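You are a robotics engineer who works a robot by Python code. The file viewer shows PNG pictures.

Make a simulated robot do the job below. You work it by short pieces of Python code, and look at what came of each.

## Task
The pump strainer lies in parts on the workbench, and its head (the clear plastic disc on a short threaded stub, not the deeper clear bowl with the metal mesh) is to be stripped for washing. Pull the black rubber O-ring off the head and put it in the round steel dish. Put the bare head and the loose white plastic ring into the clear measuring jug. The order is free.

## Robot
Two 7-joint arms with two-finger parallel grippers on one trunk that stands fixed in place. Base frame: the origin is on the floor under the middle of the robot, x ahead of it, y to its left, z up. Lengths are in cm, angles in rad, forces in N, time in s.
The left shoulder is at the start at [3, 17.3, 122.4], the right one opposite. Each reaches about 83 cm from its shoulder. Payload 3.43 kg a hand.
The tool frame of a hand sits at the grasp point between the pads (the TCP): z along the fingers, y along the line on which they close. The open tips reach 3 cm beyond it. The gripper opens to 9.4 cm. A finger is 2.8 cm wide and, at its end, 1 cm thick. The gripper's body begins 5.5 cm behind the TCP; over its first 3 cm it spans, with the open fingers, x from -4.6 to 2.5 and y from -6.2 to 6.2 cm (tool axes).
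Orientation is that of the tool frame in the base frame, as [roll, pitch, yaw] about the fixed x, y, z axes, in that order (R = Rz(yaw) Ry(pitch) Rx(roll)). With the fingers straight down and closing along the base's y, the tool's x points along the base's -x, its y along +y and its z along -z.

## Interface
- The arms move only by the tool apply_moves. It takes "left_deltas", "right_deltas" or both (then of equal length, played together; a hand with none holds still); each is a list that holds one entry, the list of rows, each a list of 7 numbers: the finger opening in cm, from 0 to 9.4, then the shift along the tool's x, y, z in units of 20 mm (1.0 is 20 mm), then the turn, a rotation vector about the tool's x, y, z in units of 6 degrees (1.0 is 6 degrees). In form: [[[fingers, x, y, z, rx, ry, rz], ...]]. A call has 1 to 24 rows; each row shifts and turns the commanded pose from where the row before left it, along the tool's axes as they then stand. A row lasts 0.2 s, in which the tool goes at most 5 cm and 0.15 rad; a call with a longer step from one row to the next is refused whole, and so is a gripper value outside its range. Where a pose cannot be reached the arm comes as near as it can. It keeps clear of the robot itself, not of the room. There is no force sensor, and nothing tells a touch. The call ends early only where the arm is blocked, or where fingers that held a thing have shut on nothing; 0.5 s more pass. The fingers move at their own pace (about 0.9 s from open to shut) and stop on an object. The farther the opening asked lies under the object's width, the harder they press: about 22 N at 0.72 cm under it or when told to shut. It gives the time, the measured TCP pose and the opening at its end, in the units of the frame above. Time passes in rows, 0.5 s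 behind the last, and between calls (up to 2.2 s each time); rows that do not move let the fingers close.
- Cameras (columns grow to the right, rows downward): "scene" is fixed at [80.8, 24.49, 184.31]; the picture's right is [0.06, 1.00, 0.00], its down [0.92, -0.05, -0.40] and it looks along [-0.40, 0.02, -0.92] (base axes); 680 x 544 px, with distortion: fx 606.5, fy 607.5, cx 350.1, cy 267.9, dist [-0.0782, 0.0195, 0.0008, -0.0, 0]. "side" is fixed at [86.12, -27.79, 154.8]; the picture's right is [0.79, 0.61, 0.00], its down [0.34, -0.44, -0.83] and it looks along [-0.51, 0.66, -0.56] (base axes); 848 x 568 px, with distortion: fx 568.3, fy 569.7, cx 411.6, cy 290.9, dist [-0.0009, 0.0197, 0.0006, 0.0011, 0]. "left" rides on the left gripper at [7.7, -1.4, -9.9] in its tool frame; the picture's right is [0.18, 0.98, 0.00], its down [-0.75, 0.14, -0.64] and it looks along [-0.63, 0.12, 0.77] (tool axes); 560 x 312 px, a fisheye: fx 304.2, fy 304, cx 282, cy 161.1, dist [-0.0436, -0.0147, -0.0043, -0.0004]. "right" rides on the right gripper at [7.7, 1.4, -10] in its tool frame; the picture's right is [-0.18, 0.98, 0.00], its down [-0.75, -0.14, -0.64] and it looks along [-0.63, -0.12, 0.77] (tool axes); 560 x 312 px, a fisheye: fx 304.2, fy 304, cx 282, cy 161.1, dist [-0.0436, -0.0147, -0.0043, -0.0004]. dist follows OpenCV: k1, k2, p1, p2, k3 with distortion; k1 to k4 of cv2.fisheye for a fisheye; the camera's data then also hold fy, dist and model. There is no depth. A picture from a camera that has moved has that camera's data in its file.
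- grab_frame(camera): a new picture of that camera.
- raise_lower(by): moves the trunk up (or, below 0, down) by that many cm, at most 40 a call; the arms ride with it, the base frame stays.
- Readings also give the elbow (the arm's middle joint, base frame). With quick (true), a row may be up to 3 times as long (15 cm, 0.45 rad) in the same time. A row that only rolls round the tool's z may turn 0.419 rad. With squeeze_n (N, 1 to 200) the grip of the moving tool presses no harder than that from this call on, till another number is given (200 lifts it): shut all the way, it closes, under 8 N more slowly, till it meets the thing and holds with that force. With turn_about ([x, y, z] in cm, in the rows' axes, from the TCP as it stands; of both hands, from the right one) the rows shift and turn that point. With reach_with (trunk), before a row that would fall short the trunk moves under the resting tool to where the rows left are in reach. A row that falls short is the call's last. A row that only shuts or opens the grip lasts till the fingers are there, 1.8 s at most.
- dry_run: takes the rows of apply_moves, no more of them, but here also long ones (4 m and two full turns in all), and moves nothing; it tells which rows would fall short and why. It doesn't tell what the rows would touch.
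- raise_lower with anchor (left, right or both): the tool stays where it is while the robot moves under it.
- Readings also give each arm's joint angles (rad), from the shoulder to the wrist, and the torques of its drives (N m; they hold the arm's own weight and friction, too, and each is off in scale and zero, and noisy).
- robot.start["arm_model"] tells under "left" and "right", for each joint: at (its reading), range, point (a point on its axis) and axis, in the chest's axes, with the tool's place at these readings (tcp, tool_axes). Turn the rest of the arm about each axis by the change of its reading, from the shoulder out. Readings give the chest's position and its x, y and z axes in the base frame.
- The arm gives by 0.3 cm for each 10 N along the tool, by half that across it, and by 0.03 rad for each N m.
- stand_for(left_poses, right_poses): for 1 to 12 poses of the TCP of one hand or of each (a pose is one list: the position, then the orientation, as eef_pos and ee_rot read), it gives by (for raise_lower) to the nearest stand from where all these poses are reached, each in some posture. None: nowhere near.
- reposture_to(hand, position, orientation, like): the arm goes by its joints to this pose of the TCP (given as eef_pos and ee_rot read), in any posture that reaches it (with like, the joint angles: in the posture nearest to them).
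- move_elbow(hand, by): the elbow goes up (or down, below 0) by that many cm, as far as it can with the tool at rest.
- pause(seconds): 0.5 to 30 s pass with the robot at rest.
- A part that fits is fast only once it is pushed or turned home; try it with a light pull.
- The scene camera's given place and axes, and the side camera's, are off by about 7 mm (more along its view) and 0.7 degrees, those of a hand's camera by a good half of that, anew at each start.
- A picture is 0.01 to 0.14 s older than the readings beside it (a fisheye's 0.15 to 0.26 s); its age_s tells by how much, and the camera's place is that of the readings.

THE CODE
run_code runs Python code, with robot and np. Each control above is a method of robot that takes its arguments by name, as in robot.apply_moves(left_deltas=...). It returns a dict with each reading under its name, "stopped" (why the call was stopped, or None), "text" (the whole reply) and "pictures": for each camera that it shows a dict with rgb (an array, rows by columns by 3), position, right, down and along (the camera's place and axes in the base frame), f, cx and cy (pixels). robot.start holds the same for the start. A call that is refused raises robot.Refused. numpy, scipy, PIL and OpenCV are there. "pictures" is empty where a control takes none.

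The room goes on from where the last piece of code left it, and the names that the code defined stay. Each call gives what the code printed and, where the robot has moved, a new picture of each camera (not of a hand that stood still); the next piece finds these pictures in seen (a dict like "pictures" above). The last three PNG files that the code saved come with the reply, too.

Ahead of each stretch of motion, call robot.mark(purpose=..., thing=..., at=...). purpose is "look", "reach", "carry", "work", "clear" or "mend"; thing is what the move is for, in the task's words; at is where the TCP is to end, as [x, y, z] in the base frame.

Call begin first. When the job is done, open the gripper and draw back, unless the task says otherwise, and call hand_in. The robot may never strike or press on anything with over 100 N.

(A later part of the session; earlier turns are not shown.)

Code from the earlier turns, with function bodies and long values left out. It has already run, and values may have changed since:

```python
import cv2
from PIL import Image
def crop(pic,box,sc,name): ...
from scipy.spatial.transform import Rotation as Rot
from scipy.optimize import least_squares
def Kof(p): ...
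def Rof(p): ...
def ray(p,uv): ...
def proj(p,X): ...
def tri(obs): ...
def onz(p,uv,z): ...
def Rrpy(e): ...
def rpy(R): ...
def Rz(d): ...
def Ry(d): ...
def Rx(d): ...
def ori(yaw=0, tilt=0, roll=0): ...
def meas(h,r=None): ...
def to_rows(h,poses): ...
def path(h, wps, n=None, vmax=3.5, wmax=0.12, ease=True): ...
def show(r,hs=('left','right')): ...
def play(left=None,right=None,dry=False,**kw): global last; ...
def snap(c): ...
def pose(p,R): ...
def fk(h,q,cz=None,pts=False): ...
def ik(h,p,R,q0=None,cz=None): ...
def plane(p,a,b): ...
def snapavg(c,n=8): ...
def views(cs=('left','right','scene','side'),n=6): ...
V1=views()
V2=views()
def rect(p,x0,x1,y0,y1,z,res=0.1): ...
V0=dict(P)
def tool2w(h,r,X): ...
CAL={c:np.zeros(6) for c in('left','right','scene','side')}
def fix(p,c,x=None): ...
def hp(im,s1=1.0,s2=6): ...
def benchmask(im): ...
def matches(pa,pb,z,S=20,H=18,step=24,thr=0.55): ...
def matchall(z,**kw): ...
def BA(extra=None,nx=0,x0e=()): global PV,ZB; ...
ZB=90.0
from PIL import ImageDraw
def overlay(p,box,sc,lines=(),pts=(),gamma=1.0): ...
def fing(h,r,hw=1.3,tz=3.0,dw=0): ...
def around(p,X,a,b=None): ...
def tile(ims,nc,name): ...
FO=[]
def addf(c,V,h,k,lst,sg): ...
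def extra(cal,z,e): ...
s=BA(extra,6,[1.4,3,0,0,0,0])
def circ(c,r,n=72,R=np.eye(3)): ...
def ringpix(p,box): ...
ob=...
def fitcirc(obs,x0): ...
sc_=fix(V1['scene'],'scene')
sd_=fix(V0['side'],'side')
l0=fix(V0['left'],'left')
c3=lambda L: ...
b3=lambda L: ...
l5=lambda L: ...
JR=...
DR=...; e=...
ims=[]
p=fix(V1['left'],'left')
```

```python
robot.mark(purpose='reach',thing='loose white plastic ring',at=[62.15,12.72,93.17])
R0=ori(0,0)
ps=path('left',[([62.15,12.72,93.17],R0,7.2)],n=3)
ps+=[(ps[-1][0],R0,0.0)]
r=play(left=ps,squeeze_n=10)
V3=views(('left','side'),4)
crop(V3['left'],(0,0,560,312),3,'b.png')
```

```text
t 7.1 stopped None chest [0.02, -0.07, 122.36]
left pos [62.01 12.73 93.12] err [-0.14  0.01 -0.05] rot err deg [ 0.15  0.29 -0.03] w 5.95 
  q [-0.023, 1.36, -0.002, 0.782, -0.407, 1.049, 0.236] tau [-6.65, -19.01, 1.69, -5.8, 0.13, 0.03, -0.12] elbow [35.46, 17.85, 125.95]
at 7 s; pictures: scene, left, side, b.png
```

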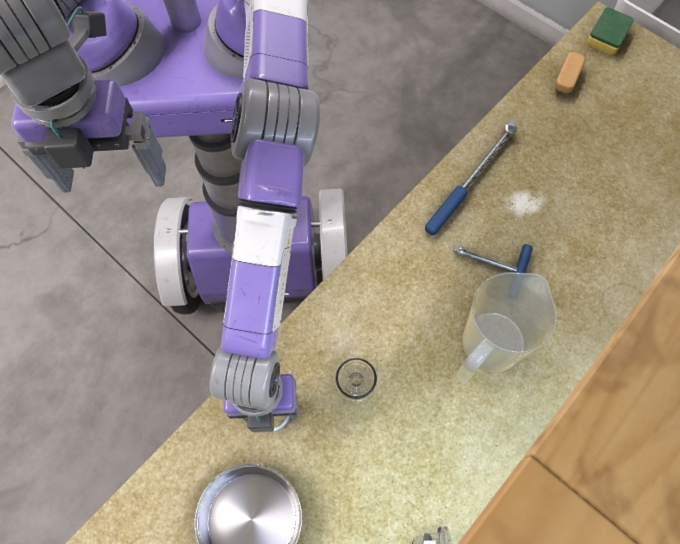

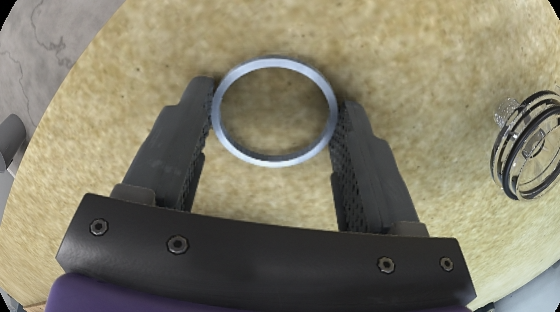

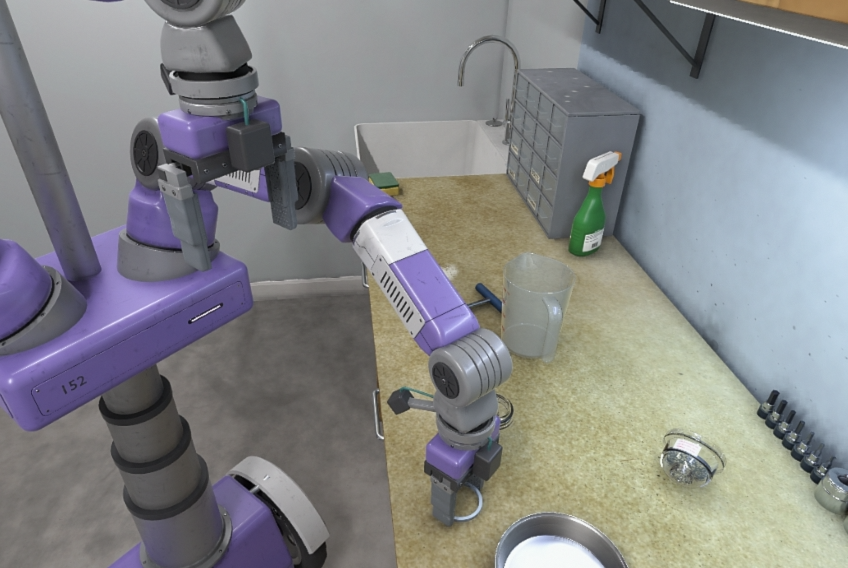

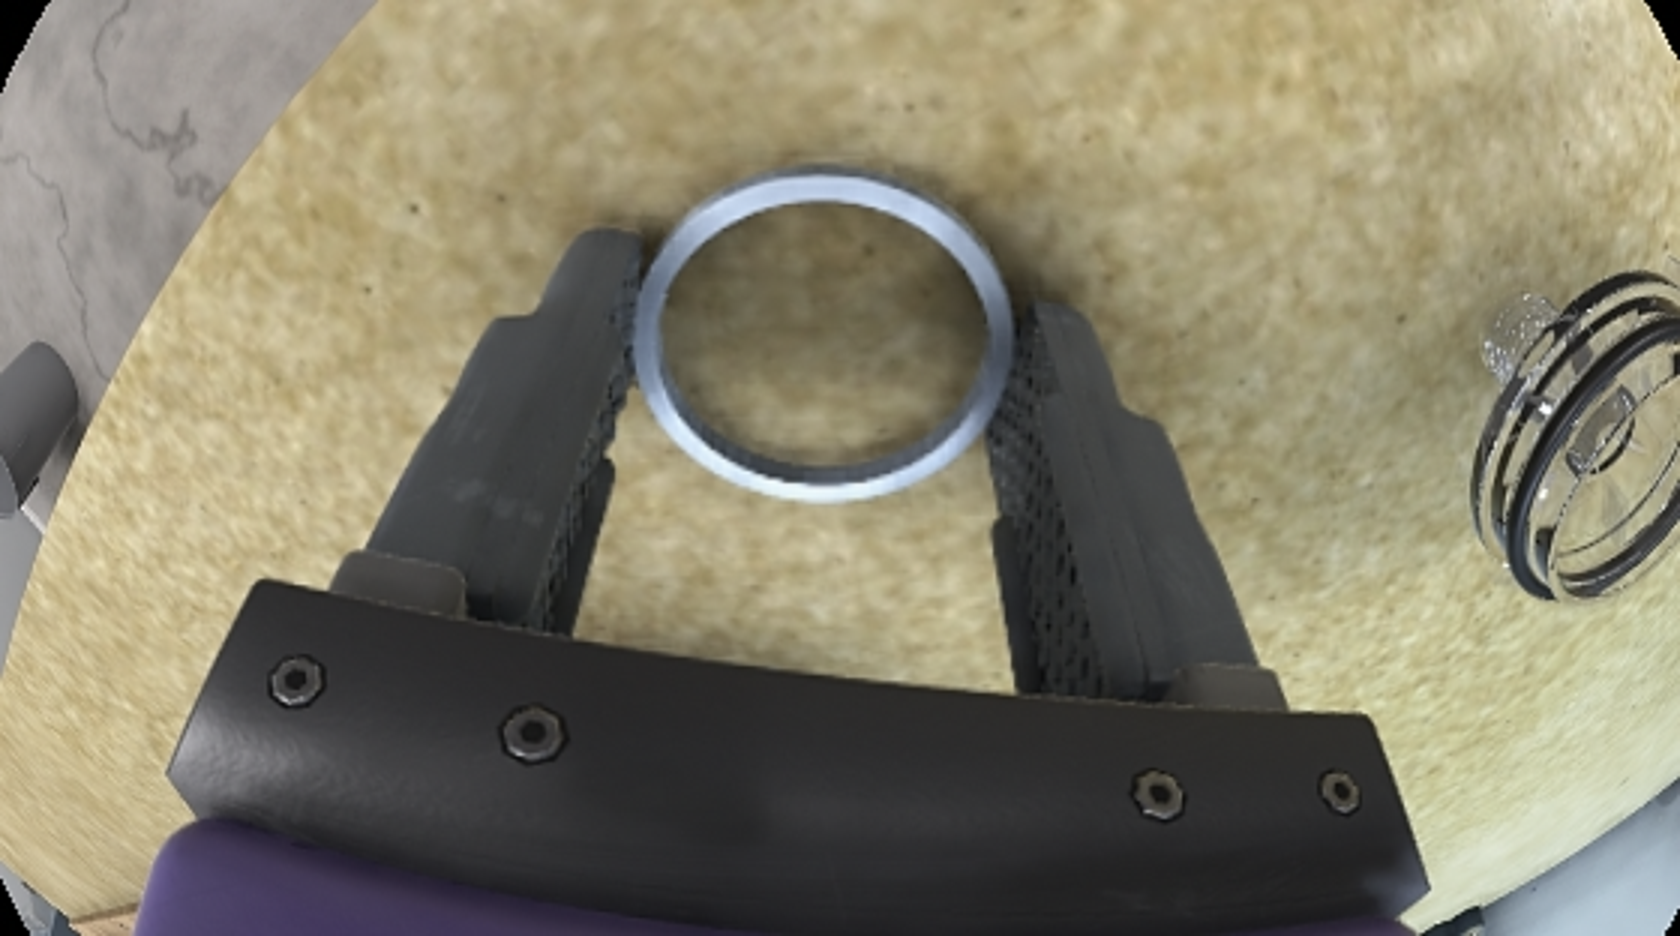

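```python
V3=views(('left','side','right','scene'),10)
def virt(p,X,half=4.5,N=800,up=(0,0,1)):
    a=np.array(X,float)-p['position']; d=np.linalg.norm(a); a/=d
    rt=np.cross(a,up); rt/=np.linalg.norm(rt); dn=np.cross(a,rt); f=N/2/half*d
    q=dict(position=p['position'],right=rt,down=dn,along=a,f=f,fy=f,cx=N/2-.5,cy=N/2-.5,dist=np.zeros(5),model='radial')
    U,Vv=np.meshgrid(np.arange(N),np.arange(N))
    W=p['position']+a+((U.ravel()-q['cx'])/f)[:,None]*rt+((Vv.ravel()-q['cy'])/f)[:,None]*dn
    uv=proj(p,W).astype(np.float32)
    q['rgb']=cv2.remap(p['rgb'],uv[:,0].reshape(N,N),uv[:,1].reshape(N,N),cv2.INTER_CUBIC); return q
def ov(q,lines=(),pts=(),gamma=1.0): N=q['rgb'].shape[0]; return overlay(q,(0,0,N,N),1,lines,pts,gamma)
L1=fix(V1['left'],'left',CAL['left']+PV[3]);L2=fix(V2['left'],'left',CAL['left']+PV[4]);L3=fix(V3['left'],'left')
H,e=tri([(sc_,(355.8,377.9)),(sd_,(491.8,408.3))]);print(H,e)
Q=[virt(p,H-[0,0,.8]) for p in(L1,L2,L3,fix(V1['side'],'side'),sc_,fix(V0['right'],'right'))]
tile([ov(q) for q in Q[:4]],2,'a.png')
tile([ov(q,[circ(H,2.9),(circ([H[0],H[1],ZB],1.05),'yellow')]) for q in Q],3,'b.png')
```

```text
[58.61 26.07 94.46] [array([0., 0.]), array([-0., -0.])]
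at 7 s; pictures: a.png
```

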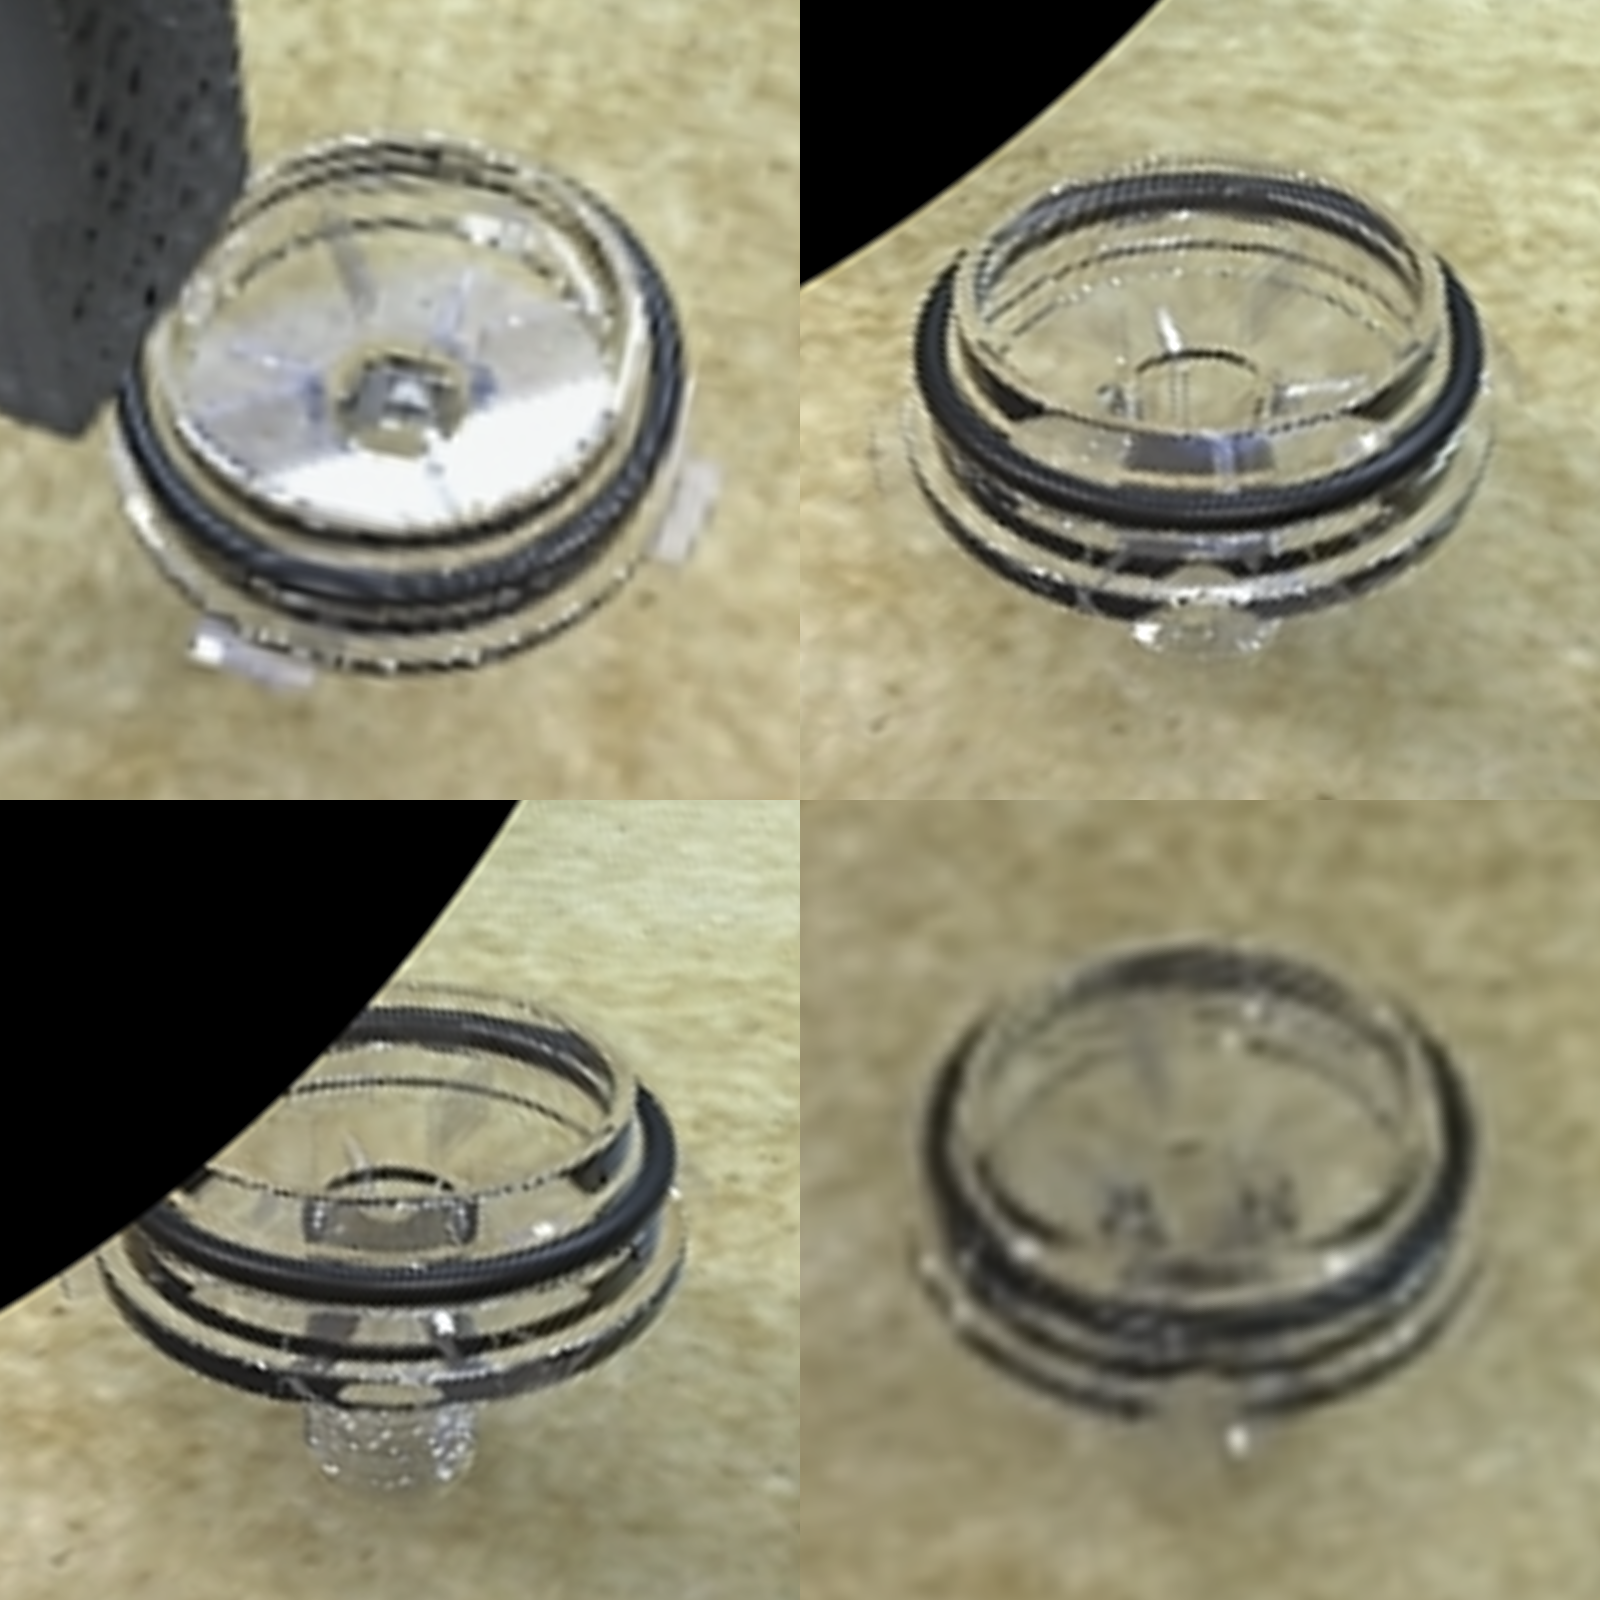

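```python
# centre-line points of the O-ring in the virtual views
ob=[(Q[0],[(135,420),(175,500),(270,565),(400,587),(530,558),(630,470),(668,360),(650,280)]),
    (Q[1],[(133,340),(160,425),(260,487),(400,510),(540,487),(640,420),(667,340)]),
    (Q[2],[(160,420),(270,470),(400,484),(540,462),(635,405),(657,350)]),
    (Q[3],[(140,330),(175,440),(280,510),(400,530),(540,500),(630,420),(660,330)]),
    (sc_,[(316+x/10-.5,340+y/10-.5) for x,y in[(208,380),(400,188),(596,380),(400,577),(265,248),(540,245),(540,520),(262,520)]])]
OR,e=fitcirc(ob,[58.6,26,94.4,2.9]);print(OR,e)
c=OR[:2]
def cz(z,r,col): return (circ([c[0],c[1],z],r),col)
Ls=[cz(OR[2],OR[3],'red'),cz(95.0,2.65,'cyan'),cz(93.3,3.3,'lime'),cz(92.9,3.3,'blue'),cz(ZB,1.05,'yellow')]
tile([ov(q,Ls) for q in Q[:4]],2,'a.png')
for z in (92.8,93.1,93.4):
  for q,uvs in((Q[0],[(190,660),(315,690),(675,565),(718,465)]),(Q[1],[(335,635),(480,630),(72,430),(78,490)]),(Q[3],[(438,640),(350,630)])):
    W=onz(q,np.array(uvs,float),z)[:,:2]-c; print(z,np.linalg.norm(W,axis=1),np.degrees(np.arctan2(W[:,1],W[:,0])))
```

```text
[58.59 26.09 94.56  2.91] [ 0.    0.02 -0.03 -0.09 -0.07 -0.07  0.03  0.08 -0.03 -0.05 -0.1  -0.11 -0.07 -0.03  0.02  0.11  0.12  0.11  0.07 -0.02 -0.09 -0.01 -0.    0.01  0.01 -0.
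 -0.07  0.02  0.04  0.08 -0.03  0.04  0.03  0.03 -0.    0.07]
92.8 [3.59 3.27 3.5  3.71] [ 166.25 -170.63  -92.74  -70.09]
92.8 [2.87 2.86 3.87 3.66] [-116.94  -86.65  158.89  175.03]
92.8 [2.95 2.82] [-54.76 -74.25]
93.1 [3.68 3.4  3.54 3.67] [ 168.06 -169.78  -95.39  -72.97]
93.1 [3.14 3.12 3.75 3.64] [-115.53  -88.53  164.12 -179.61]
93.1 [3.23 3.1 ] [-55.53 -73.21]
93.4 [3.78 3.53 3.59 3.65] [ 169.78 -169.    -97.97  -75.89]
93.4 [3.41 3.39 3.67 3.66] [-114.34  -90.12  169.64 -174.25]
93.4 [3.51 3.37] [-56.17 -72.34]
at 7 s; pictures: a.png
```

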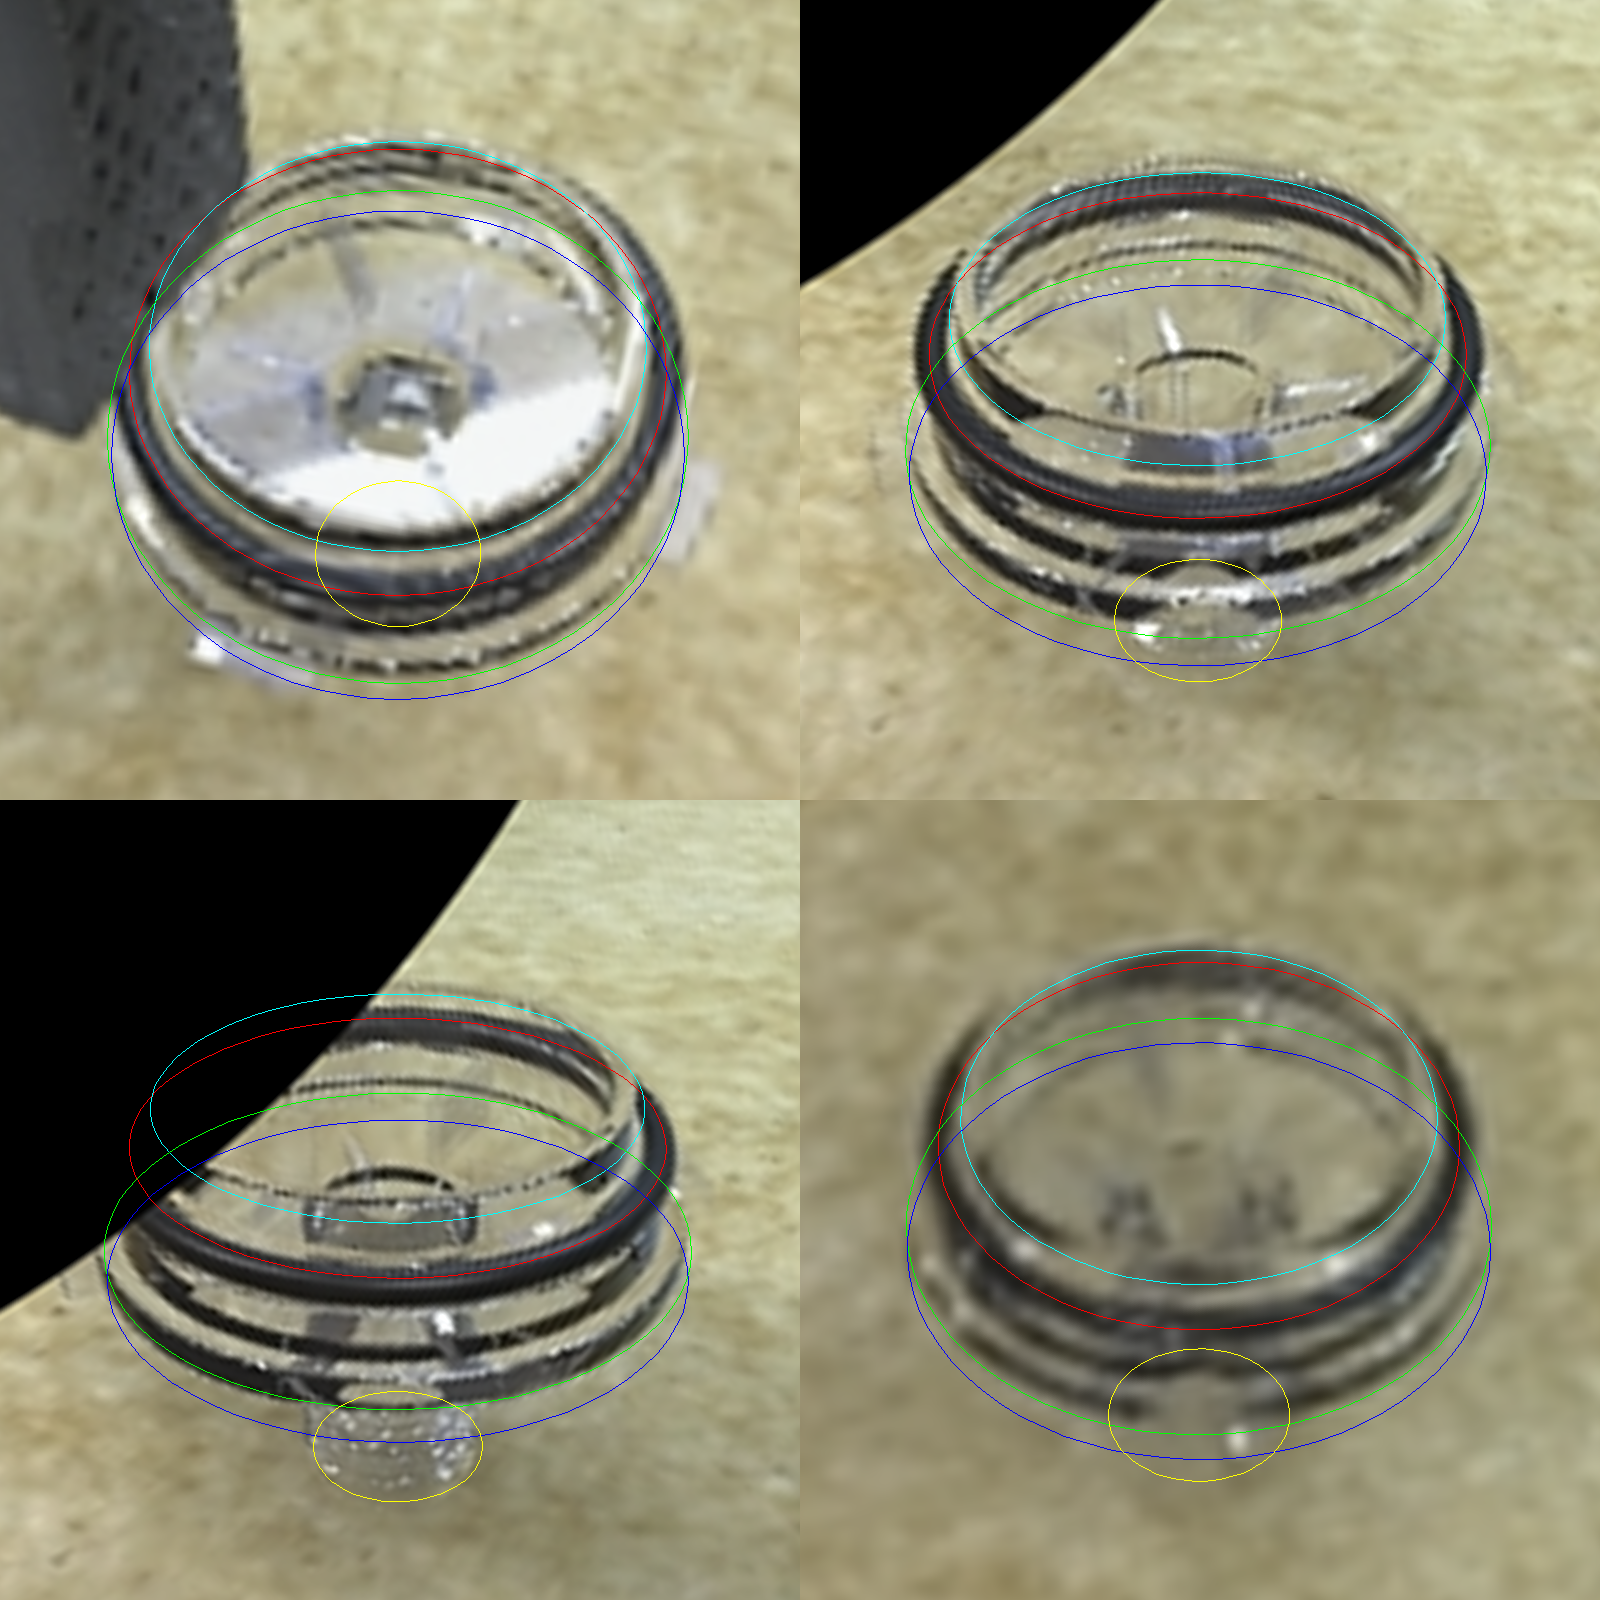

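```python
robot.mark(purpose='carry',thing='loose white plastic ring into the clear measuring jug',at=[52.82,48.68,99.7])
ps=path('left',[([61.6,14,100],R0,0),([57.5,30,110],R0,0),([53.3,46.5,110.8],R0,0),([52.82,48.68,107.5],R0,0)],vmax=3.2)
print(np.array([p[0] for p in ps]))
d=play(left=ps,dry=True)
if 'every row' in d['text']:
    r=play(left=ps)
    V4=views(('left','side','scene'),4)
    p=fix(V4['left'],'left'); overlay(p,(0,0,560,312),3,[circ(JR[:3],JR[3]),circ([JR[0],JR[1],ZB],4.8)]).save('a.png')
```

```text
[[ 62.07  12.82  94.9 ]
 [ 61.82  13.41  98.14]
 [ 61.49  14.29 100.65]
 [ 61.01  15.92 102.89]
 [ 60.39  18.3  105.02]
 [ 59.67  21.2  106.92]
 [ 58.9   24.35 108.47]
 [ 58.12  27.52 109.55]
 [ 57.38  30.48 110.04]
 [ 56.57  33.59 110.29]
 [ 55.7   36.94 110.49]
 [ 54.84  40.29 110.65]
 [ 54.05  43.39 110.75]
 [ 53.42  45.98 110.8 ]
 [ 52.98  47.91 109.21]
 [ 52.82  48.68 107.5 ]]
every row is in reach
t 10.7 stopped None chest [0.03, -0.06, 122.33]
left pos [ 52.8   48.7  107.48] err [-0.02  0.02 -0.02] rot err deg [ 0.03  0.29 -0.09] w 5.95 
  q [0.515, 0.881, 0.028, 0.869, -0.349, 1.241, -0.41] tau [-5.66, -18.59, 1.56, -5.55, 0.03, 0.04, -0.05] elbow [26.52, 36.3, 134.62]
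at 11 s; pictures: scene, left, side, a.png
```

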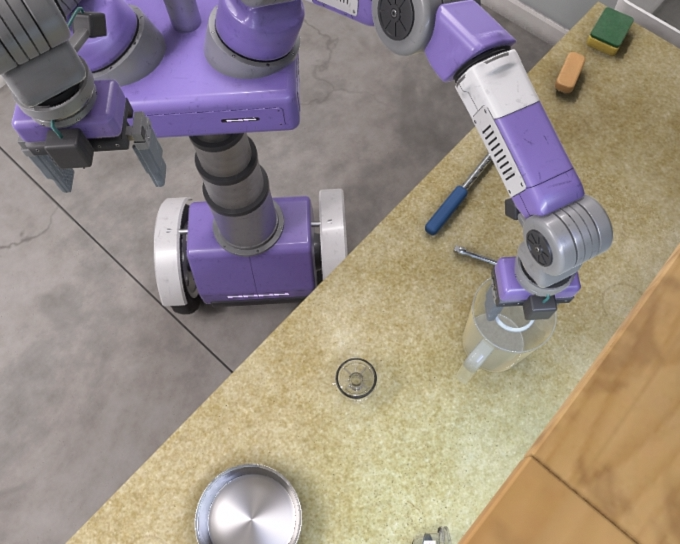

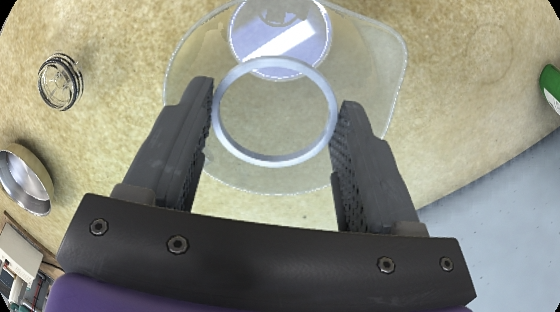

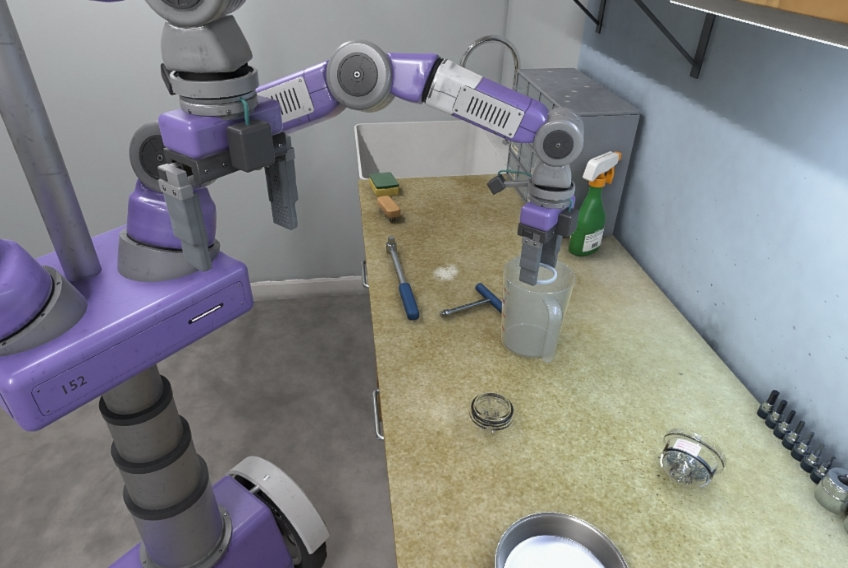

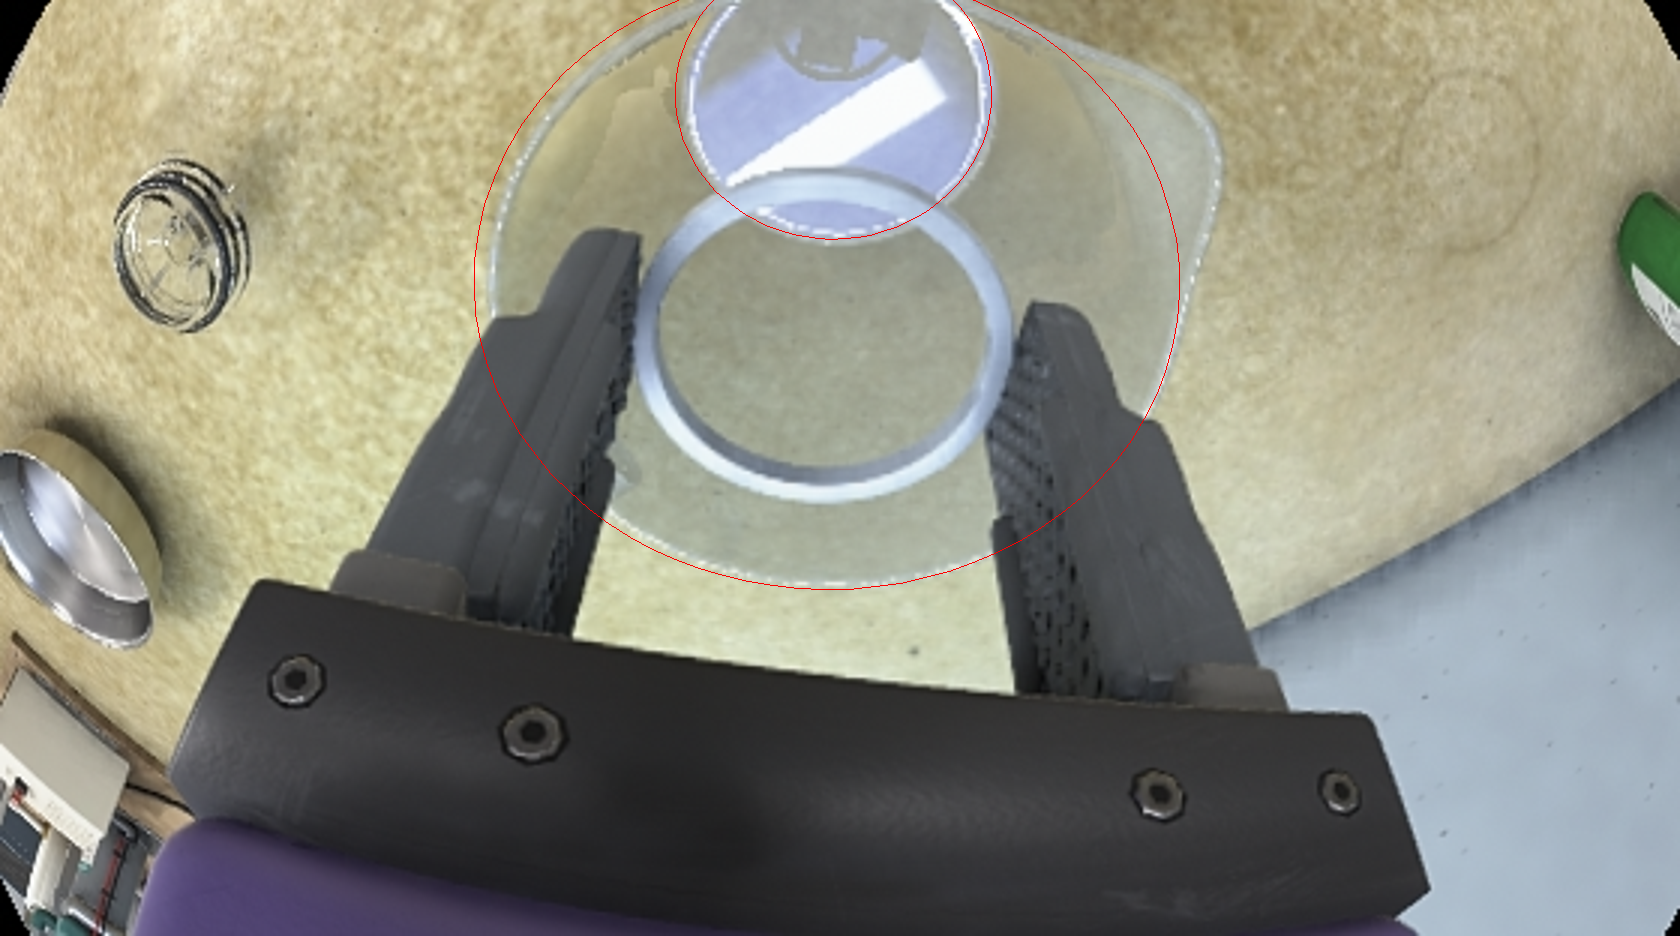

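```python
JC=np.array([52.82,48.8])
ps=path('left',[([JC[0],JC[1],99.7],R0,0)],vmax=2.2)
ps+=[(ps[-1][0],R0,6.55)]
r=play(left=ps)
V5=views(('left','side','scene'),4)
p=fix(V5['side'],'side'); overlay(p,around(p,[52.8,48.7,100],70,85),6,[circ(JR[:3],JR[3]),circ([JR[0],JR[1],ZB],4.8)]).save('a.png')
```

```text
t 12.4 stopped None chest [0.02, -0.07, 122.33]
left pos [52.79 48.87 99.68] err [-0.03  0.07 -0.02] rot err deg [ 0.03  0.29 -0.03] w 6.55 
  q [0.552, 1.0, 0.014, 0.881, -0.353, 1.103, -0.408] tau [-5.77, -19.62, 1.47, -5.28, 0.14, 0.13, -0.08] elbow [27.75, 36.39, 130.75]
at 12 s; pictures: scene, left, side, a.png
```

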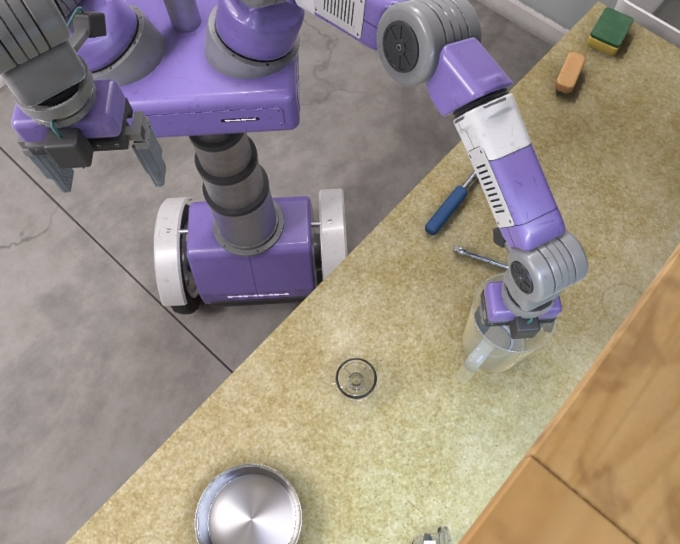

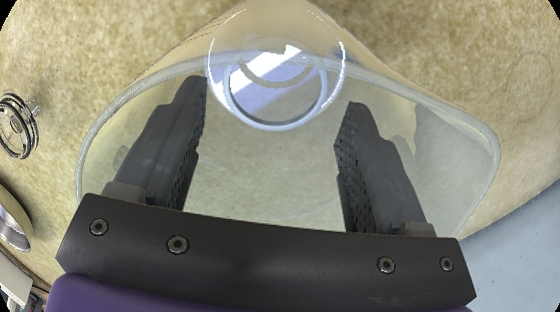

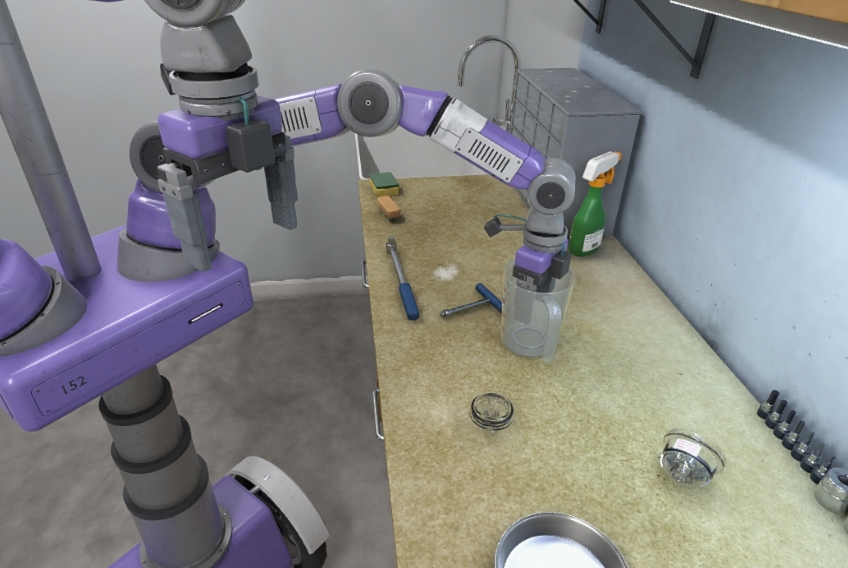

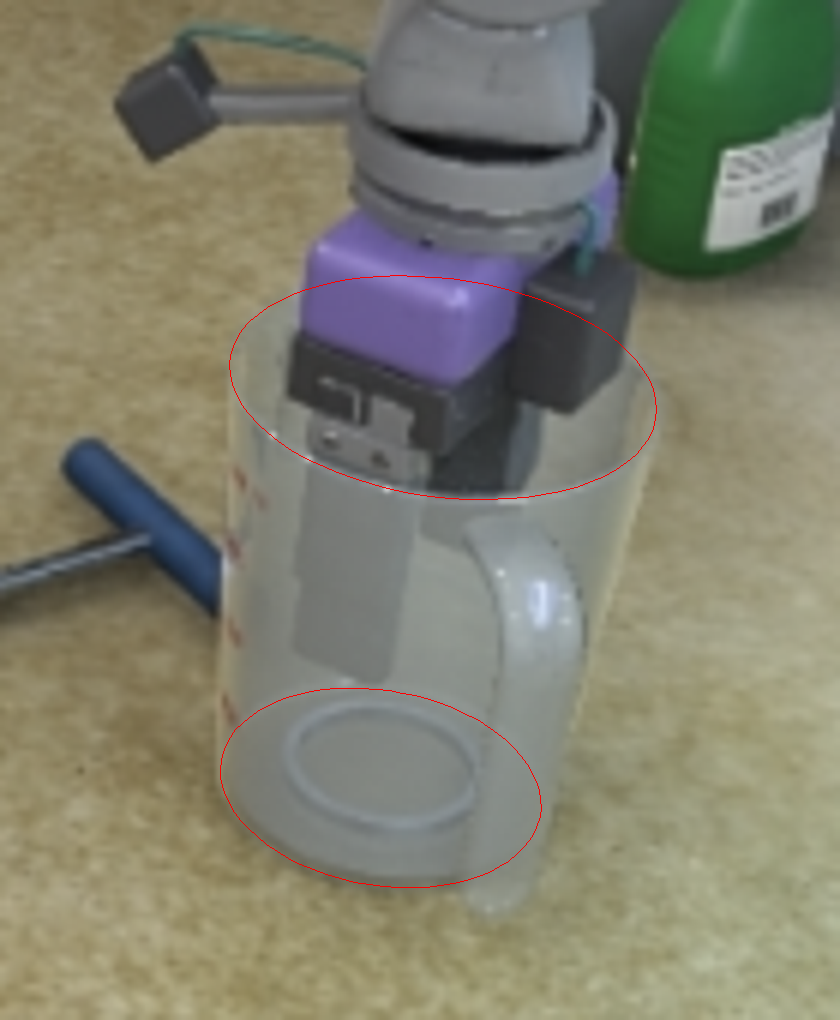

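```python
from scipy.spatial import cKDTree
def boxpts(x,y,z,s=0.6):
    g=[np.linspace(a,b,max(2,int((b-a)/s)+2)) for a,b in(x,y,z)]
    return np.array(np.meshgrid(*g)).reshape(3,-1).T
def sph(c,r,n=150):
    i=np.arange(n)+.5;ph=np.arccos(1-2*i/n);th=np.pi*(1+5**.5)*i
    return np.array(c)+r*np.c_[np.cos(th)*np.sin(ph),np.sin(th)*np.sin(ph),np.cos(ph)]
def handpts(h,w,part='all'):
    F=[]
    for s in(-1,1):
        F+=[boxpts((-1.37,1.37),(w/2,w/2+1.1),(.5,3),.3)*[1,s,1],boxpts((-1.6,1.6),(w/2,w/2+1.55),(-6.5,.5),.4)*[1,s,1]]
    sy=-1 if h=='left' else 1
    B=[boxpts((-2.1,2.1),(-5,5),(-7.7,-5.5),1),boxpts((-2.6,2.6),(-4.9,4.9),(-11,-7.7),1),boxpts((-4.6,-2),(-1.7,1.7),(-10.5,-5.5),1),sph([0,0,-13],4),sph([0,0,-16],3.8),sph([0,0,-20.5],5),sph([8.8,1.6*sy,-11.3],2.5),sph([5.5,sy,-12.5],1.5)]
    return np.vstack({'all':F+B,'f':F,'b':B}[part])
def wp(h,p,R,w,part='all'): return handpts(h,w,part)@R.T+p
JUG=np.vstack([circ([JC[0],JC[1],z],4.8+(z-90)/14.5*1.05,60) for z in np.linspace(90,104.6,20)]+[np.array([[JC[0]+r_*np.cos(a),JC[1]+r_*np.sin(a),z] for r_ in(6,7,8,9,10) for z in np.linspace(93,104,12) for a in np.radians([-55,-47,-39])]),np.array([[48.3,54,104.6]])])
DISH=np.vstack([circ([DR[0],DR[1],z],6.3+(z-90.1)/4.3*1.2,90) for z in np.linspace(90.1,94.4,8)])
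def dist(A,B): return cKDTree(B).query(A)[0].min()
def armpts(h,q):
    _,_,J=fk(h,q,pts=True); return np.vstack([sph(J[3][0]+(J[5][0]-J[3][0])*t,4.5,60) for t in np.linspace(0,1,10)])
def Raxis(a,d): a=np.array(a,float); return Rot.from_rotvec(a/np.linalg.norm(a)*np.radians(d)).as_matrix()
TP=28;HP=40
RP=ori(HP,TP); CT=np.array([0.80,0,2.47]); OC=OR[:3].copy()
PP=OC-RP@CT; qP,e=ik('right',PP,RP);print('pick',PP,qP,e,'corner z',(PP+RP@[1.37,0,3])[2])
uT=RP.T@[0,0,1]
def handover(O,hd,tilt,lean,az=0):
    ax=Rz(hd)@[1,0,0]; RR=Raxis(ax,lean)@ori(hd,tilt); PR=O-RR@CT; u=RR@uT
    a=Raxis(u,az)@(-RR[:,1]); x=-u; RL=np.c_[x,np.cross(a,x),a]
    S=O-u*3.05; PL=S-a*1.9
    return PR,RR,PL,RL,u
for O,hd,tilt,lean,az in[([60,23,102],38,40,28,0),([60,22,103],35,38,28,-8),([61,22,102],38,45,30,-10),([60,23,103],32,33,28,0)]:
    PR,RR,PL,RL,u=handover(np.array(O,float),hd,tilt,lean,az)
    qr,er=ik('right',PR,RR,qP);ql,el=ik('left',PL,RL)
    print('u',u,'aL',RL[:,2],'\n',qr,round(er,3),ql,round(el,3))
    A=wp('right',PR,RR,6);B=wp('left',PL,RL,4.5);B2=wp('left',PL-4.5*RL[:,2],RL,4.5)
    print(' body-any',dist(wp('right',PR,RR,6,'b'),B),dist(A,wp('left',PL,RL,4.5,'b')),'fing',dist(A,B),'jug',dist(B,JUG),dist(B2,JUG),'zmin',A[:,2].min(),B[:,2].min(),'arms',dist(armpts('left',ql),armpts('right',qr)))
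```

```text
pick [58.24 25.8  97.11] [-0.6   1.57 -0.04  0.67 -0.32  0.63  0.08] 0.00039834749533778664 corner z 93.82117845732134
u [ 0.12 -0.49  0.86] aL [ 0.54 -0.7  -0.47] 
 [-0.19  1.33  0.43  1.07 -0.21  0.37 -0.14] 0.0 [ 1.13  1.33  1.13  1.43 -0.46  0.58 -1.59] 0.0
 body-any 6.28783029575097 2.856599241628829 fing 1.807212172007572 jug 1.9237161890042351 2.0071933913890163 zmin 99.39318450069358 95.19019261254033 arms 25.170044910167476
u [ 0.12 -0.48  0.87] aL [ 0.38 -0.79 -0.49] 
 [-0.21  1.28  0.38  1.1  -0.19  0.38 -0.08] 0.0 [ 0.99  1.28  1.01  1.23 -0.25  0.85 -1.7 ] 0.0
 body-any 6.800854742845937 2.9784672763703597 fing 1.599195362207778 jug 2.07653506755294 0.30502037944263716 zmin 100.3965571415513 96.49907715090012 arms 26.23011400348335
u [ 0.06 -0.56  0.83] aL [ 0.38 -0.75 -0.54] 
 [-0.1   1.33  0.51  1.14 -0.27  0.26 -0.15] 0.0 [ 0.93  1.27  0.97  1.17 -0.27  0.85 -1.76] 0.0
 body-any 6.918871379120983 2.9959460511881306 fing 1.4780083126376924 jug 2.4134944489082812 0.1850519857305082 zmin 99.27639032073462 96.50957359431048 arms 26.52215829766
u [ 0.17 -0.44  0.88] aL [ 0.47 -0.75 -0.47] 
 [-0.29  1.31  0.31  0.97 -0.14  0.51 -0.04] 0.0 [ 1.07  1.29  1.07  1.34 -0.32  0.72 -1.61] 0.0
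 body-any 6.28783029575097 2.856599241628838 fing 1.8072121720075687 jug 1.8239189977902484 1.2505137709168896 zmin 100.40859444500045 96.16758575991165 arms 25.17192711716852
at 12 s; pictures: none, as the robot has not moved
```

```python
robot.mark(purpose='clear',thing='clear measuring jug',at=[JC[0],JC[1],109.5])
r=play(left=path('left',[([JC[0],JC[1],109.5],R0,5.5)],vmax=3.3))
robot.mark(purpose='reach',thing='black rubber O-ring on the head',at=[float(x) for x in PP])
pre=PP+np.array([-0.4,-0.3,2.5])
ps=path('right',[(PP+[-3,-3.5,9],ori(35,25),8.0),(pre,RP,7.8)],vmax=3.8)
d=play(right=ps,dry=True)
if 'every row' in d['text']:
    r=play(right=ps)
    V6=views(n=10)
    p=fix(V6['right'],'right'); 
    Ls=[cz(OR[2],OR[3],'red'),cz(95.15,2.65,'cyan'),cz(93.7,3.27,'lime'),cz(93.35,3.27,'blue'),cz(ZB,1.05,'yellow')]
    q=virt(p,OC-[0,0,1]); tile([ov(q),ov(q,Ls)],2,'a.png')
```

```text
t 13.7 stopped None chest [0.03, -0.07, 122.33]
left pos [ 52.9   48.83 109.46] err [ 0.08  0.03 -0.04] rot err deg [ 0.15  0.29 -0.03] w 5.65 
  q [0.501, 0.867, 0.017, 0.831, -0.337, 1.293, -0.422] tau [-5.55, -18.46, 1.52, -6.3, 0.13, 0.19, -0.13] elbow [26.52, 35.49, 134.9]
every row is in reach
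t 16.8 stopped None chest [0.01, -0.07, 122.33]
right pos [57.96 25.57 99.67] err [0.12 0.07 0.06] rot err deg [-0.09 -0.25 -0.04] w 7.88 
  q [-0.607, 1.492, -0.009, 0.761, -0.377, 0.627, 0.12] tau [-6.46, -25.19, 1.08, -8.18, -0.03, -0.87, 0.09] elbow [29.61, 0.66, 127.82]
at 17 s; pictures: scene, right, left, side, a.png
```

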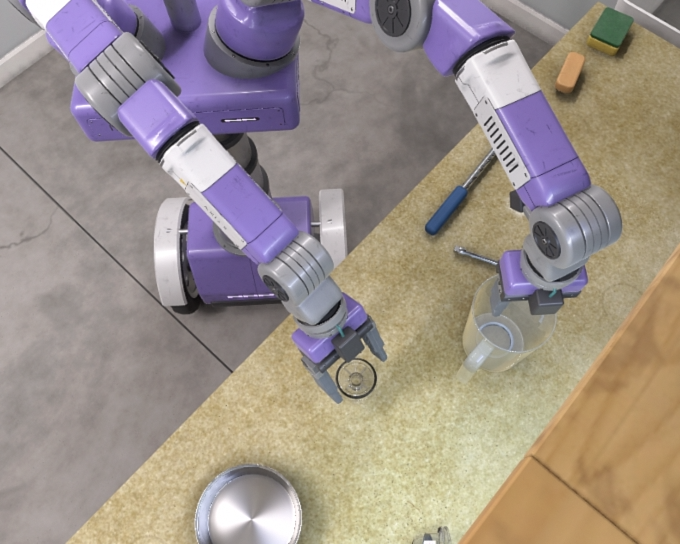

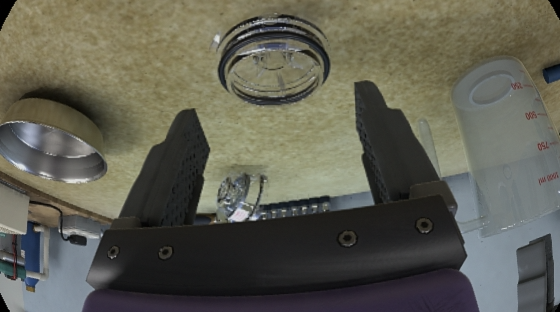

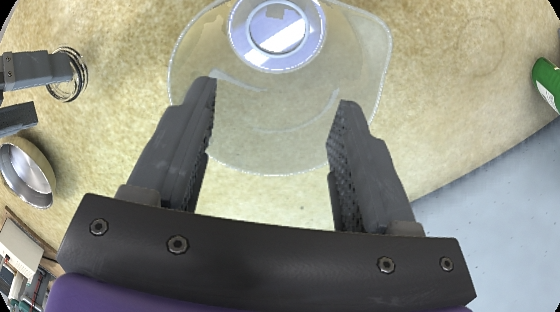

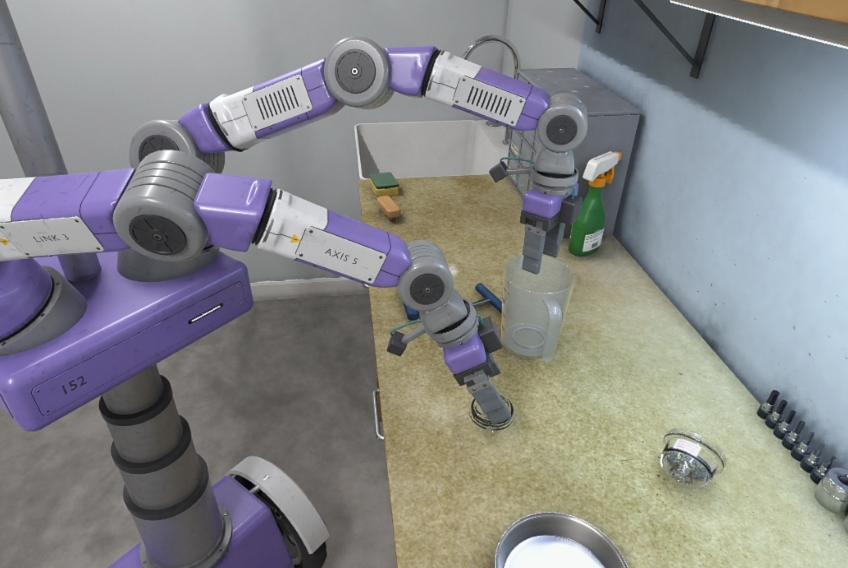

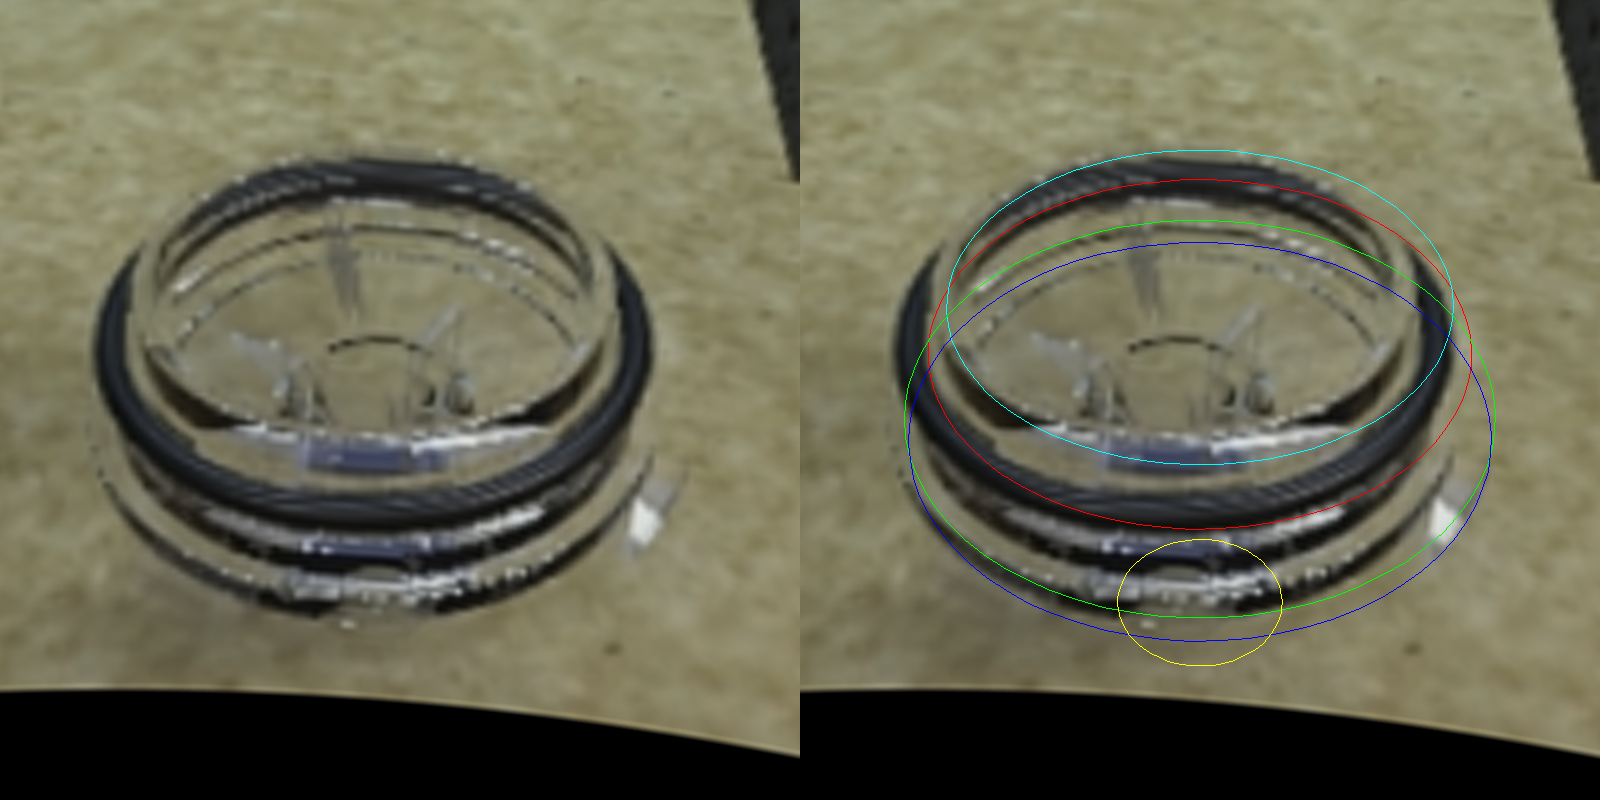

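```python
ims=[]
F=fing('right',V6['r'],1.37,3,0.2)
for c in('side','scene','left'):
    p=fix(V6[c],c); q=virt(p,OC+[0,0,2],6.5); ims.append(ov(q,F+Ls[:1],gamma=.8))
tile(ims,2,'a.png')
p=fix(V6['right'],'right'); overlay(p,(160,0,400,170),7,F+Ls[:1],gamma=.7).save('b.png')
```

```text
at 17 s; pictures: a.png, b.png
```

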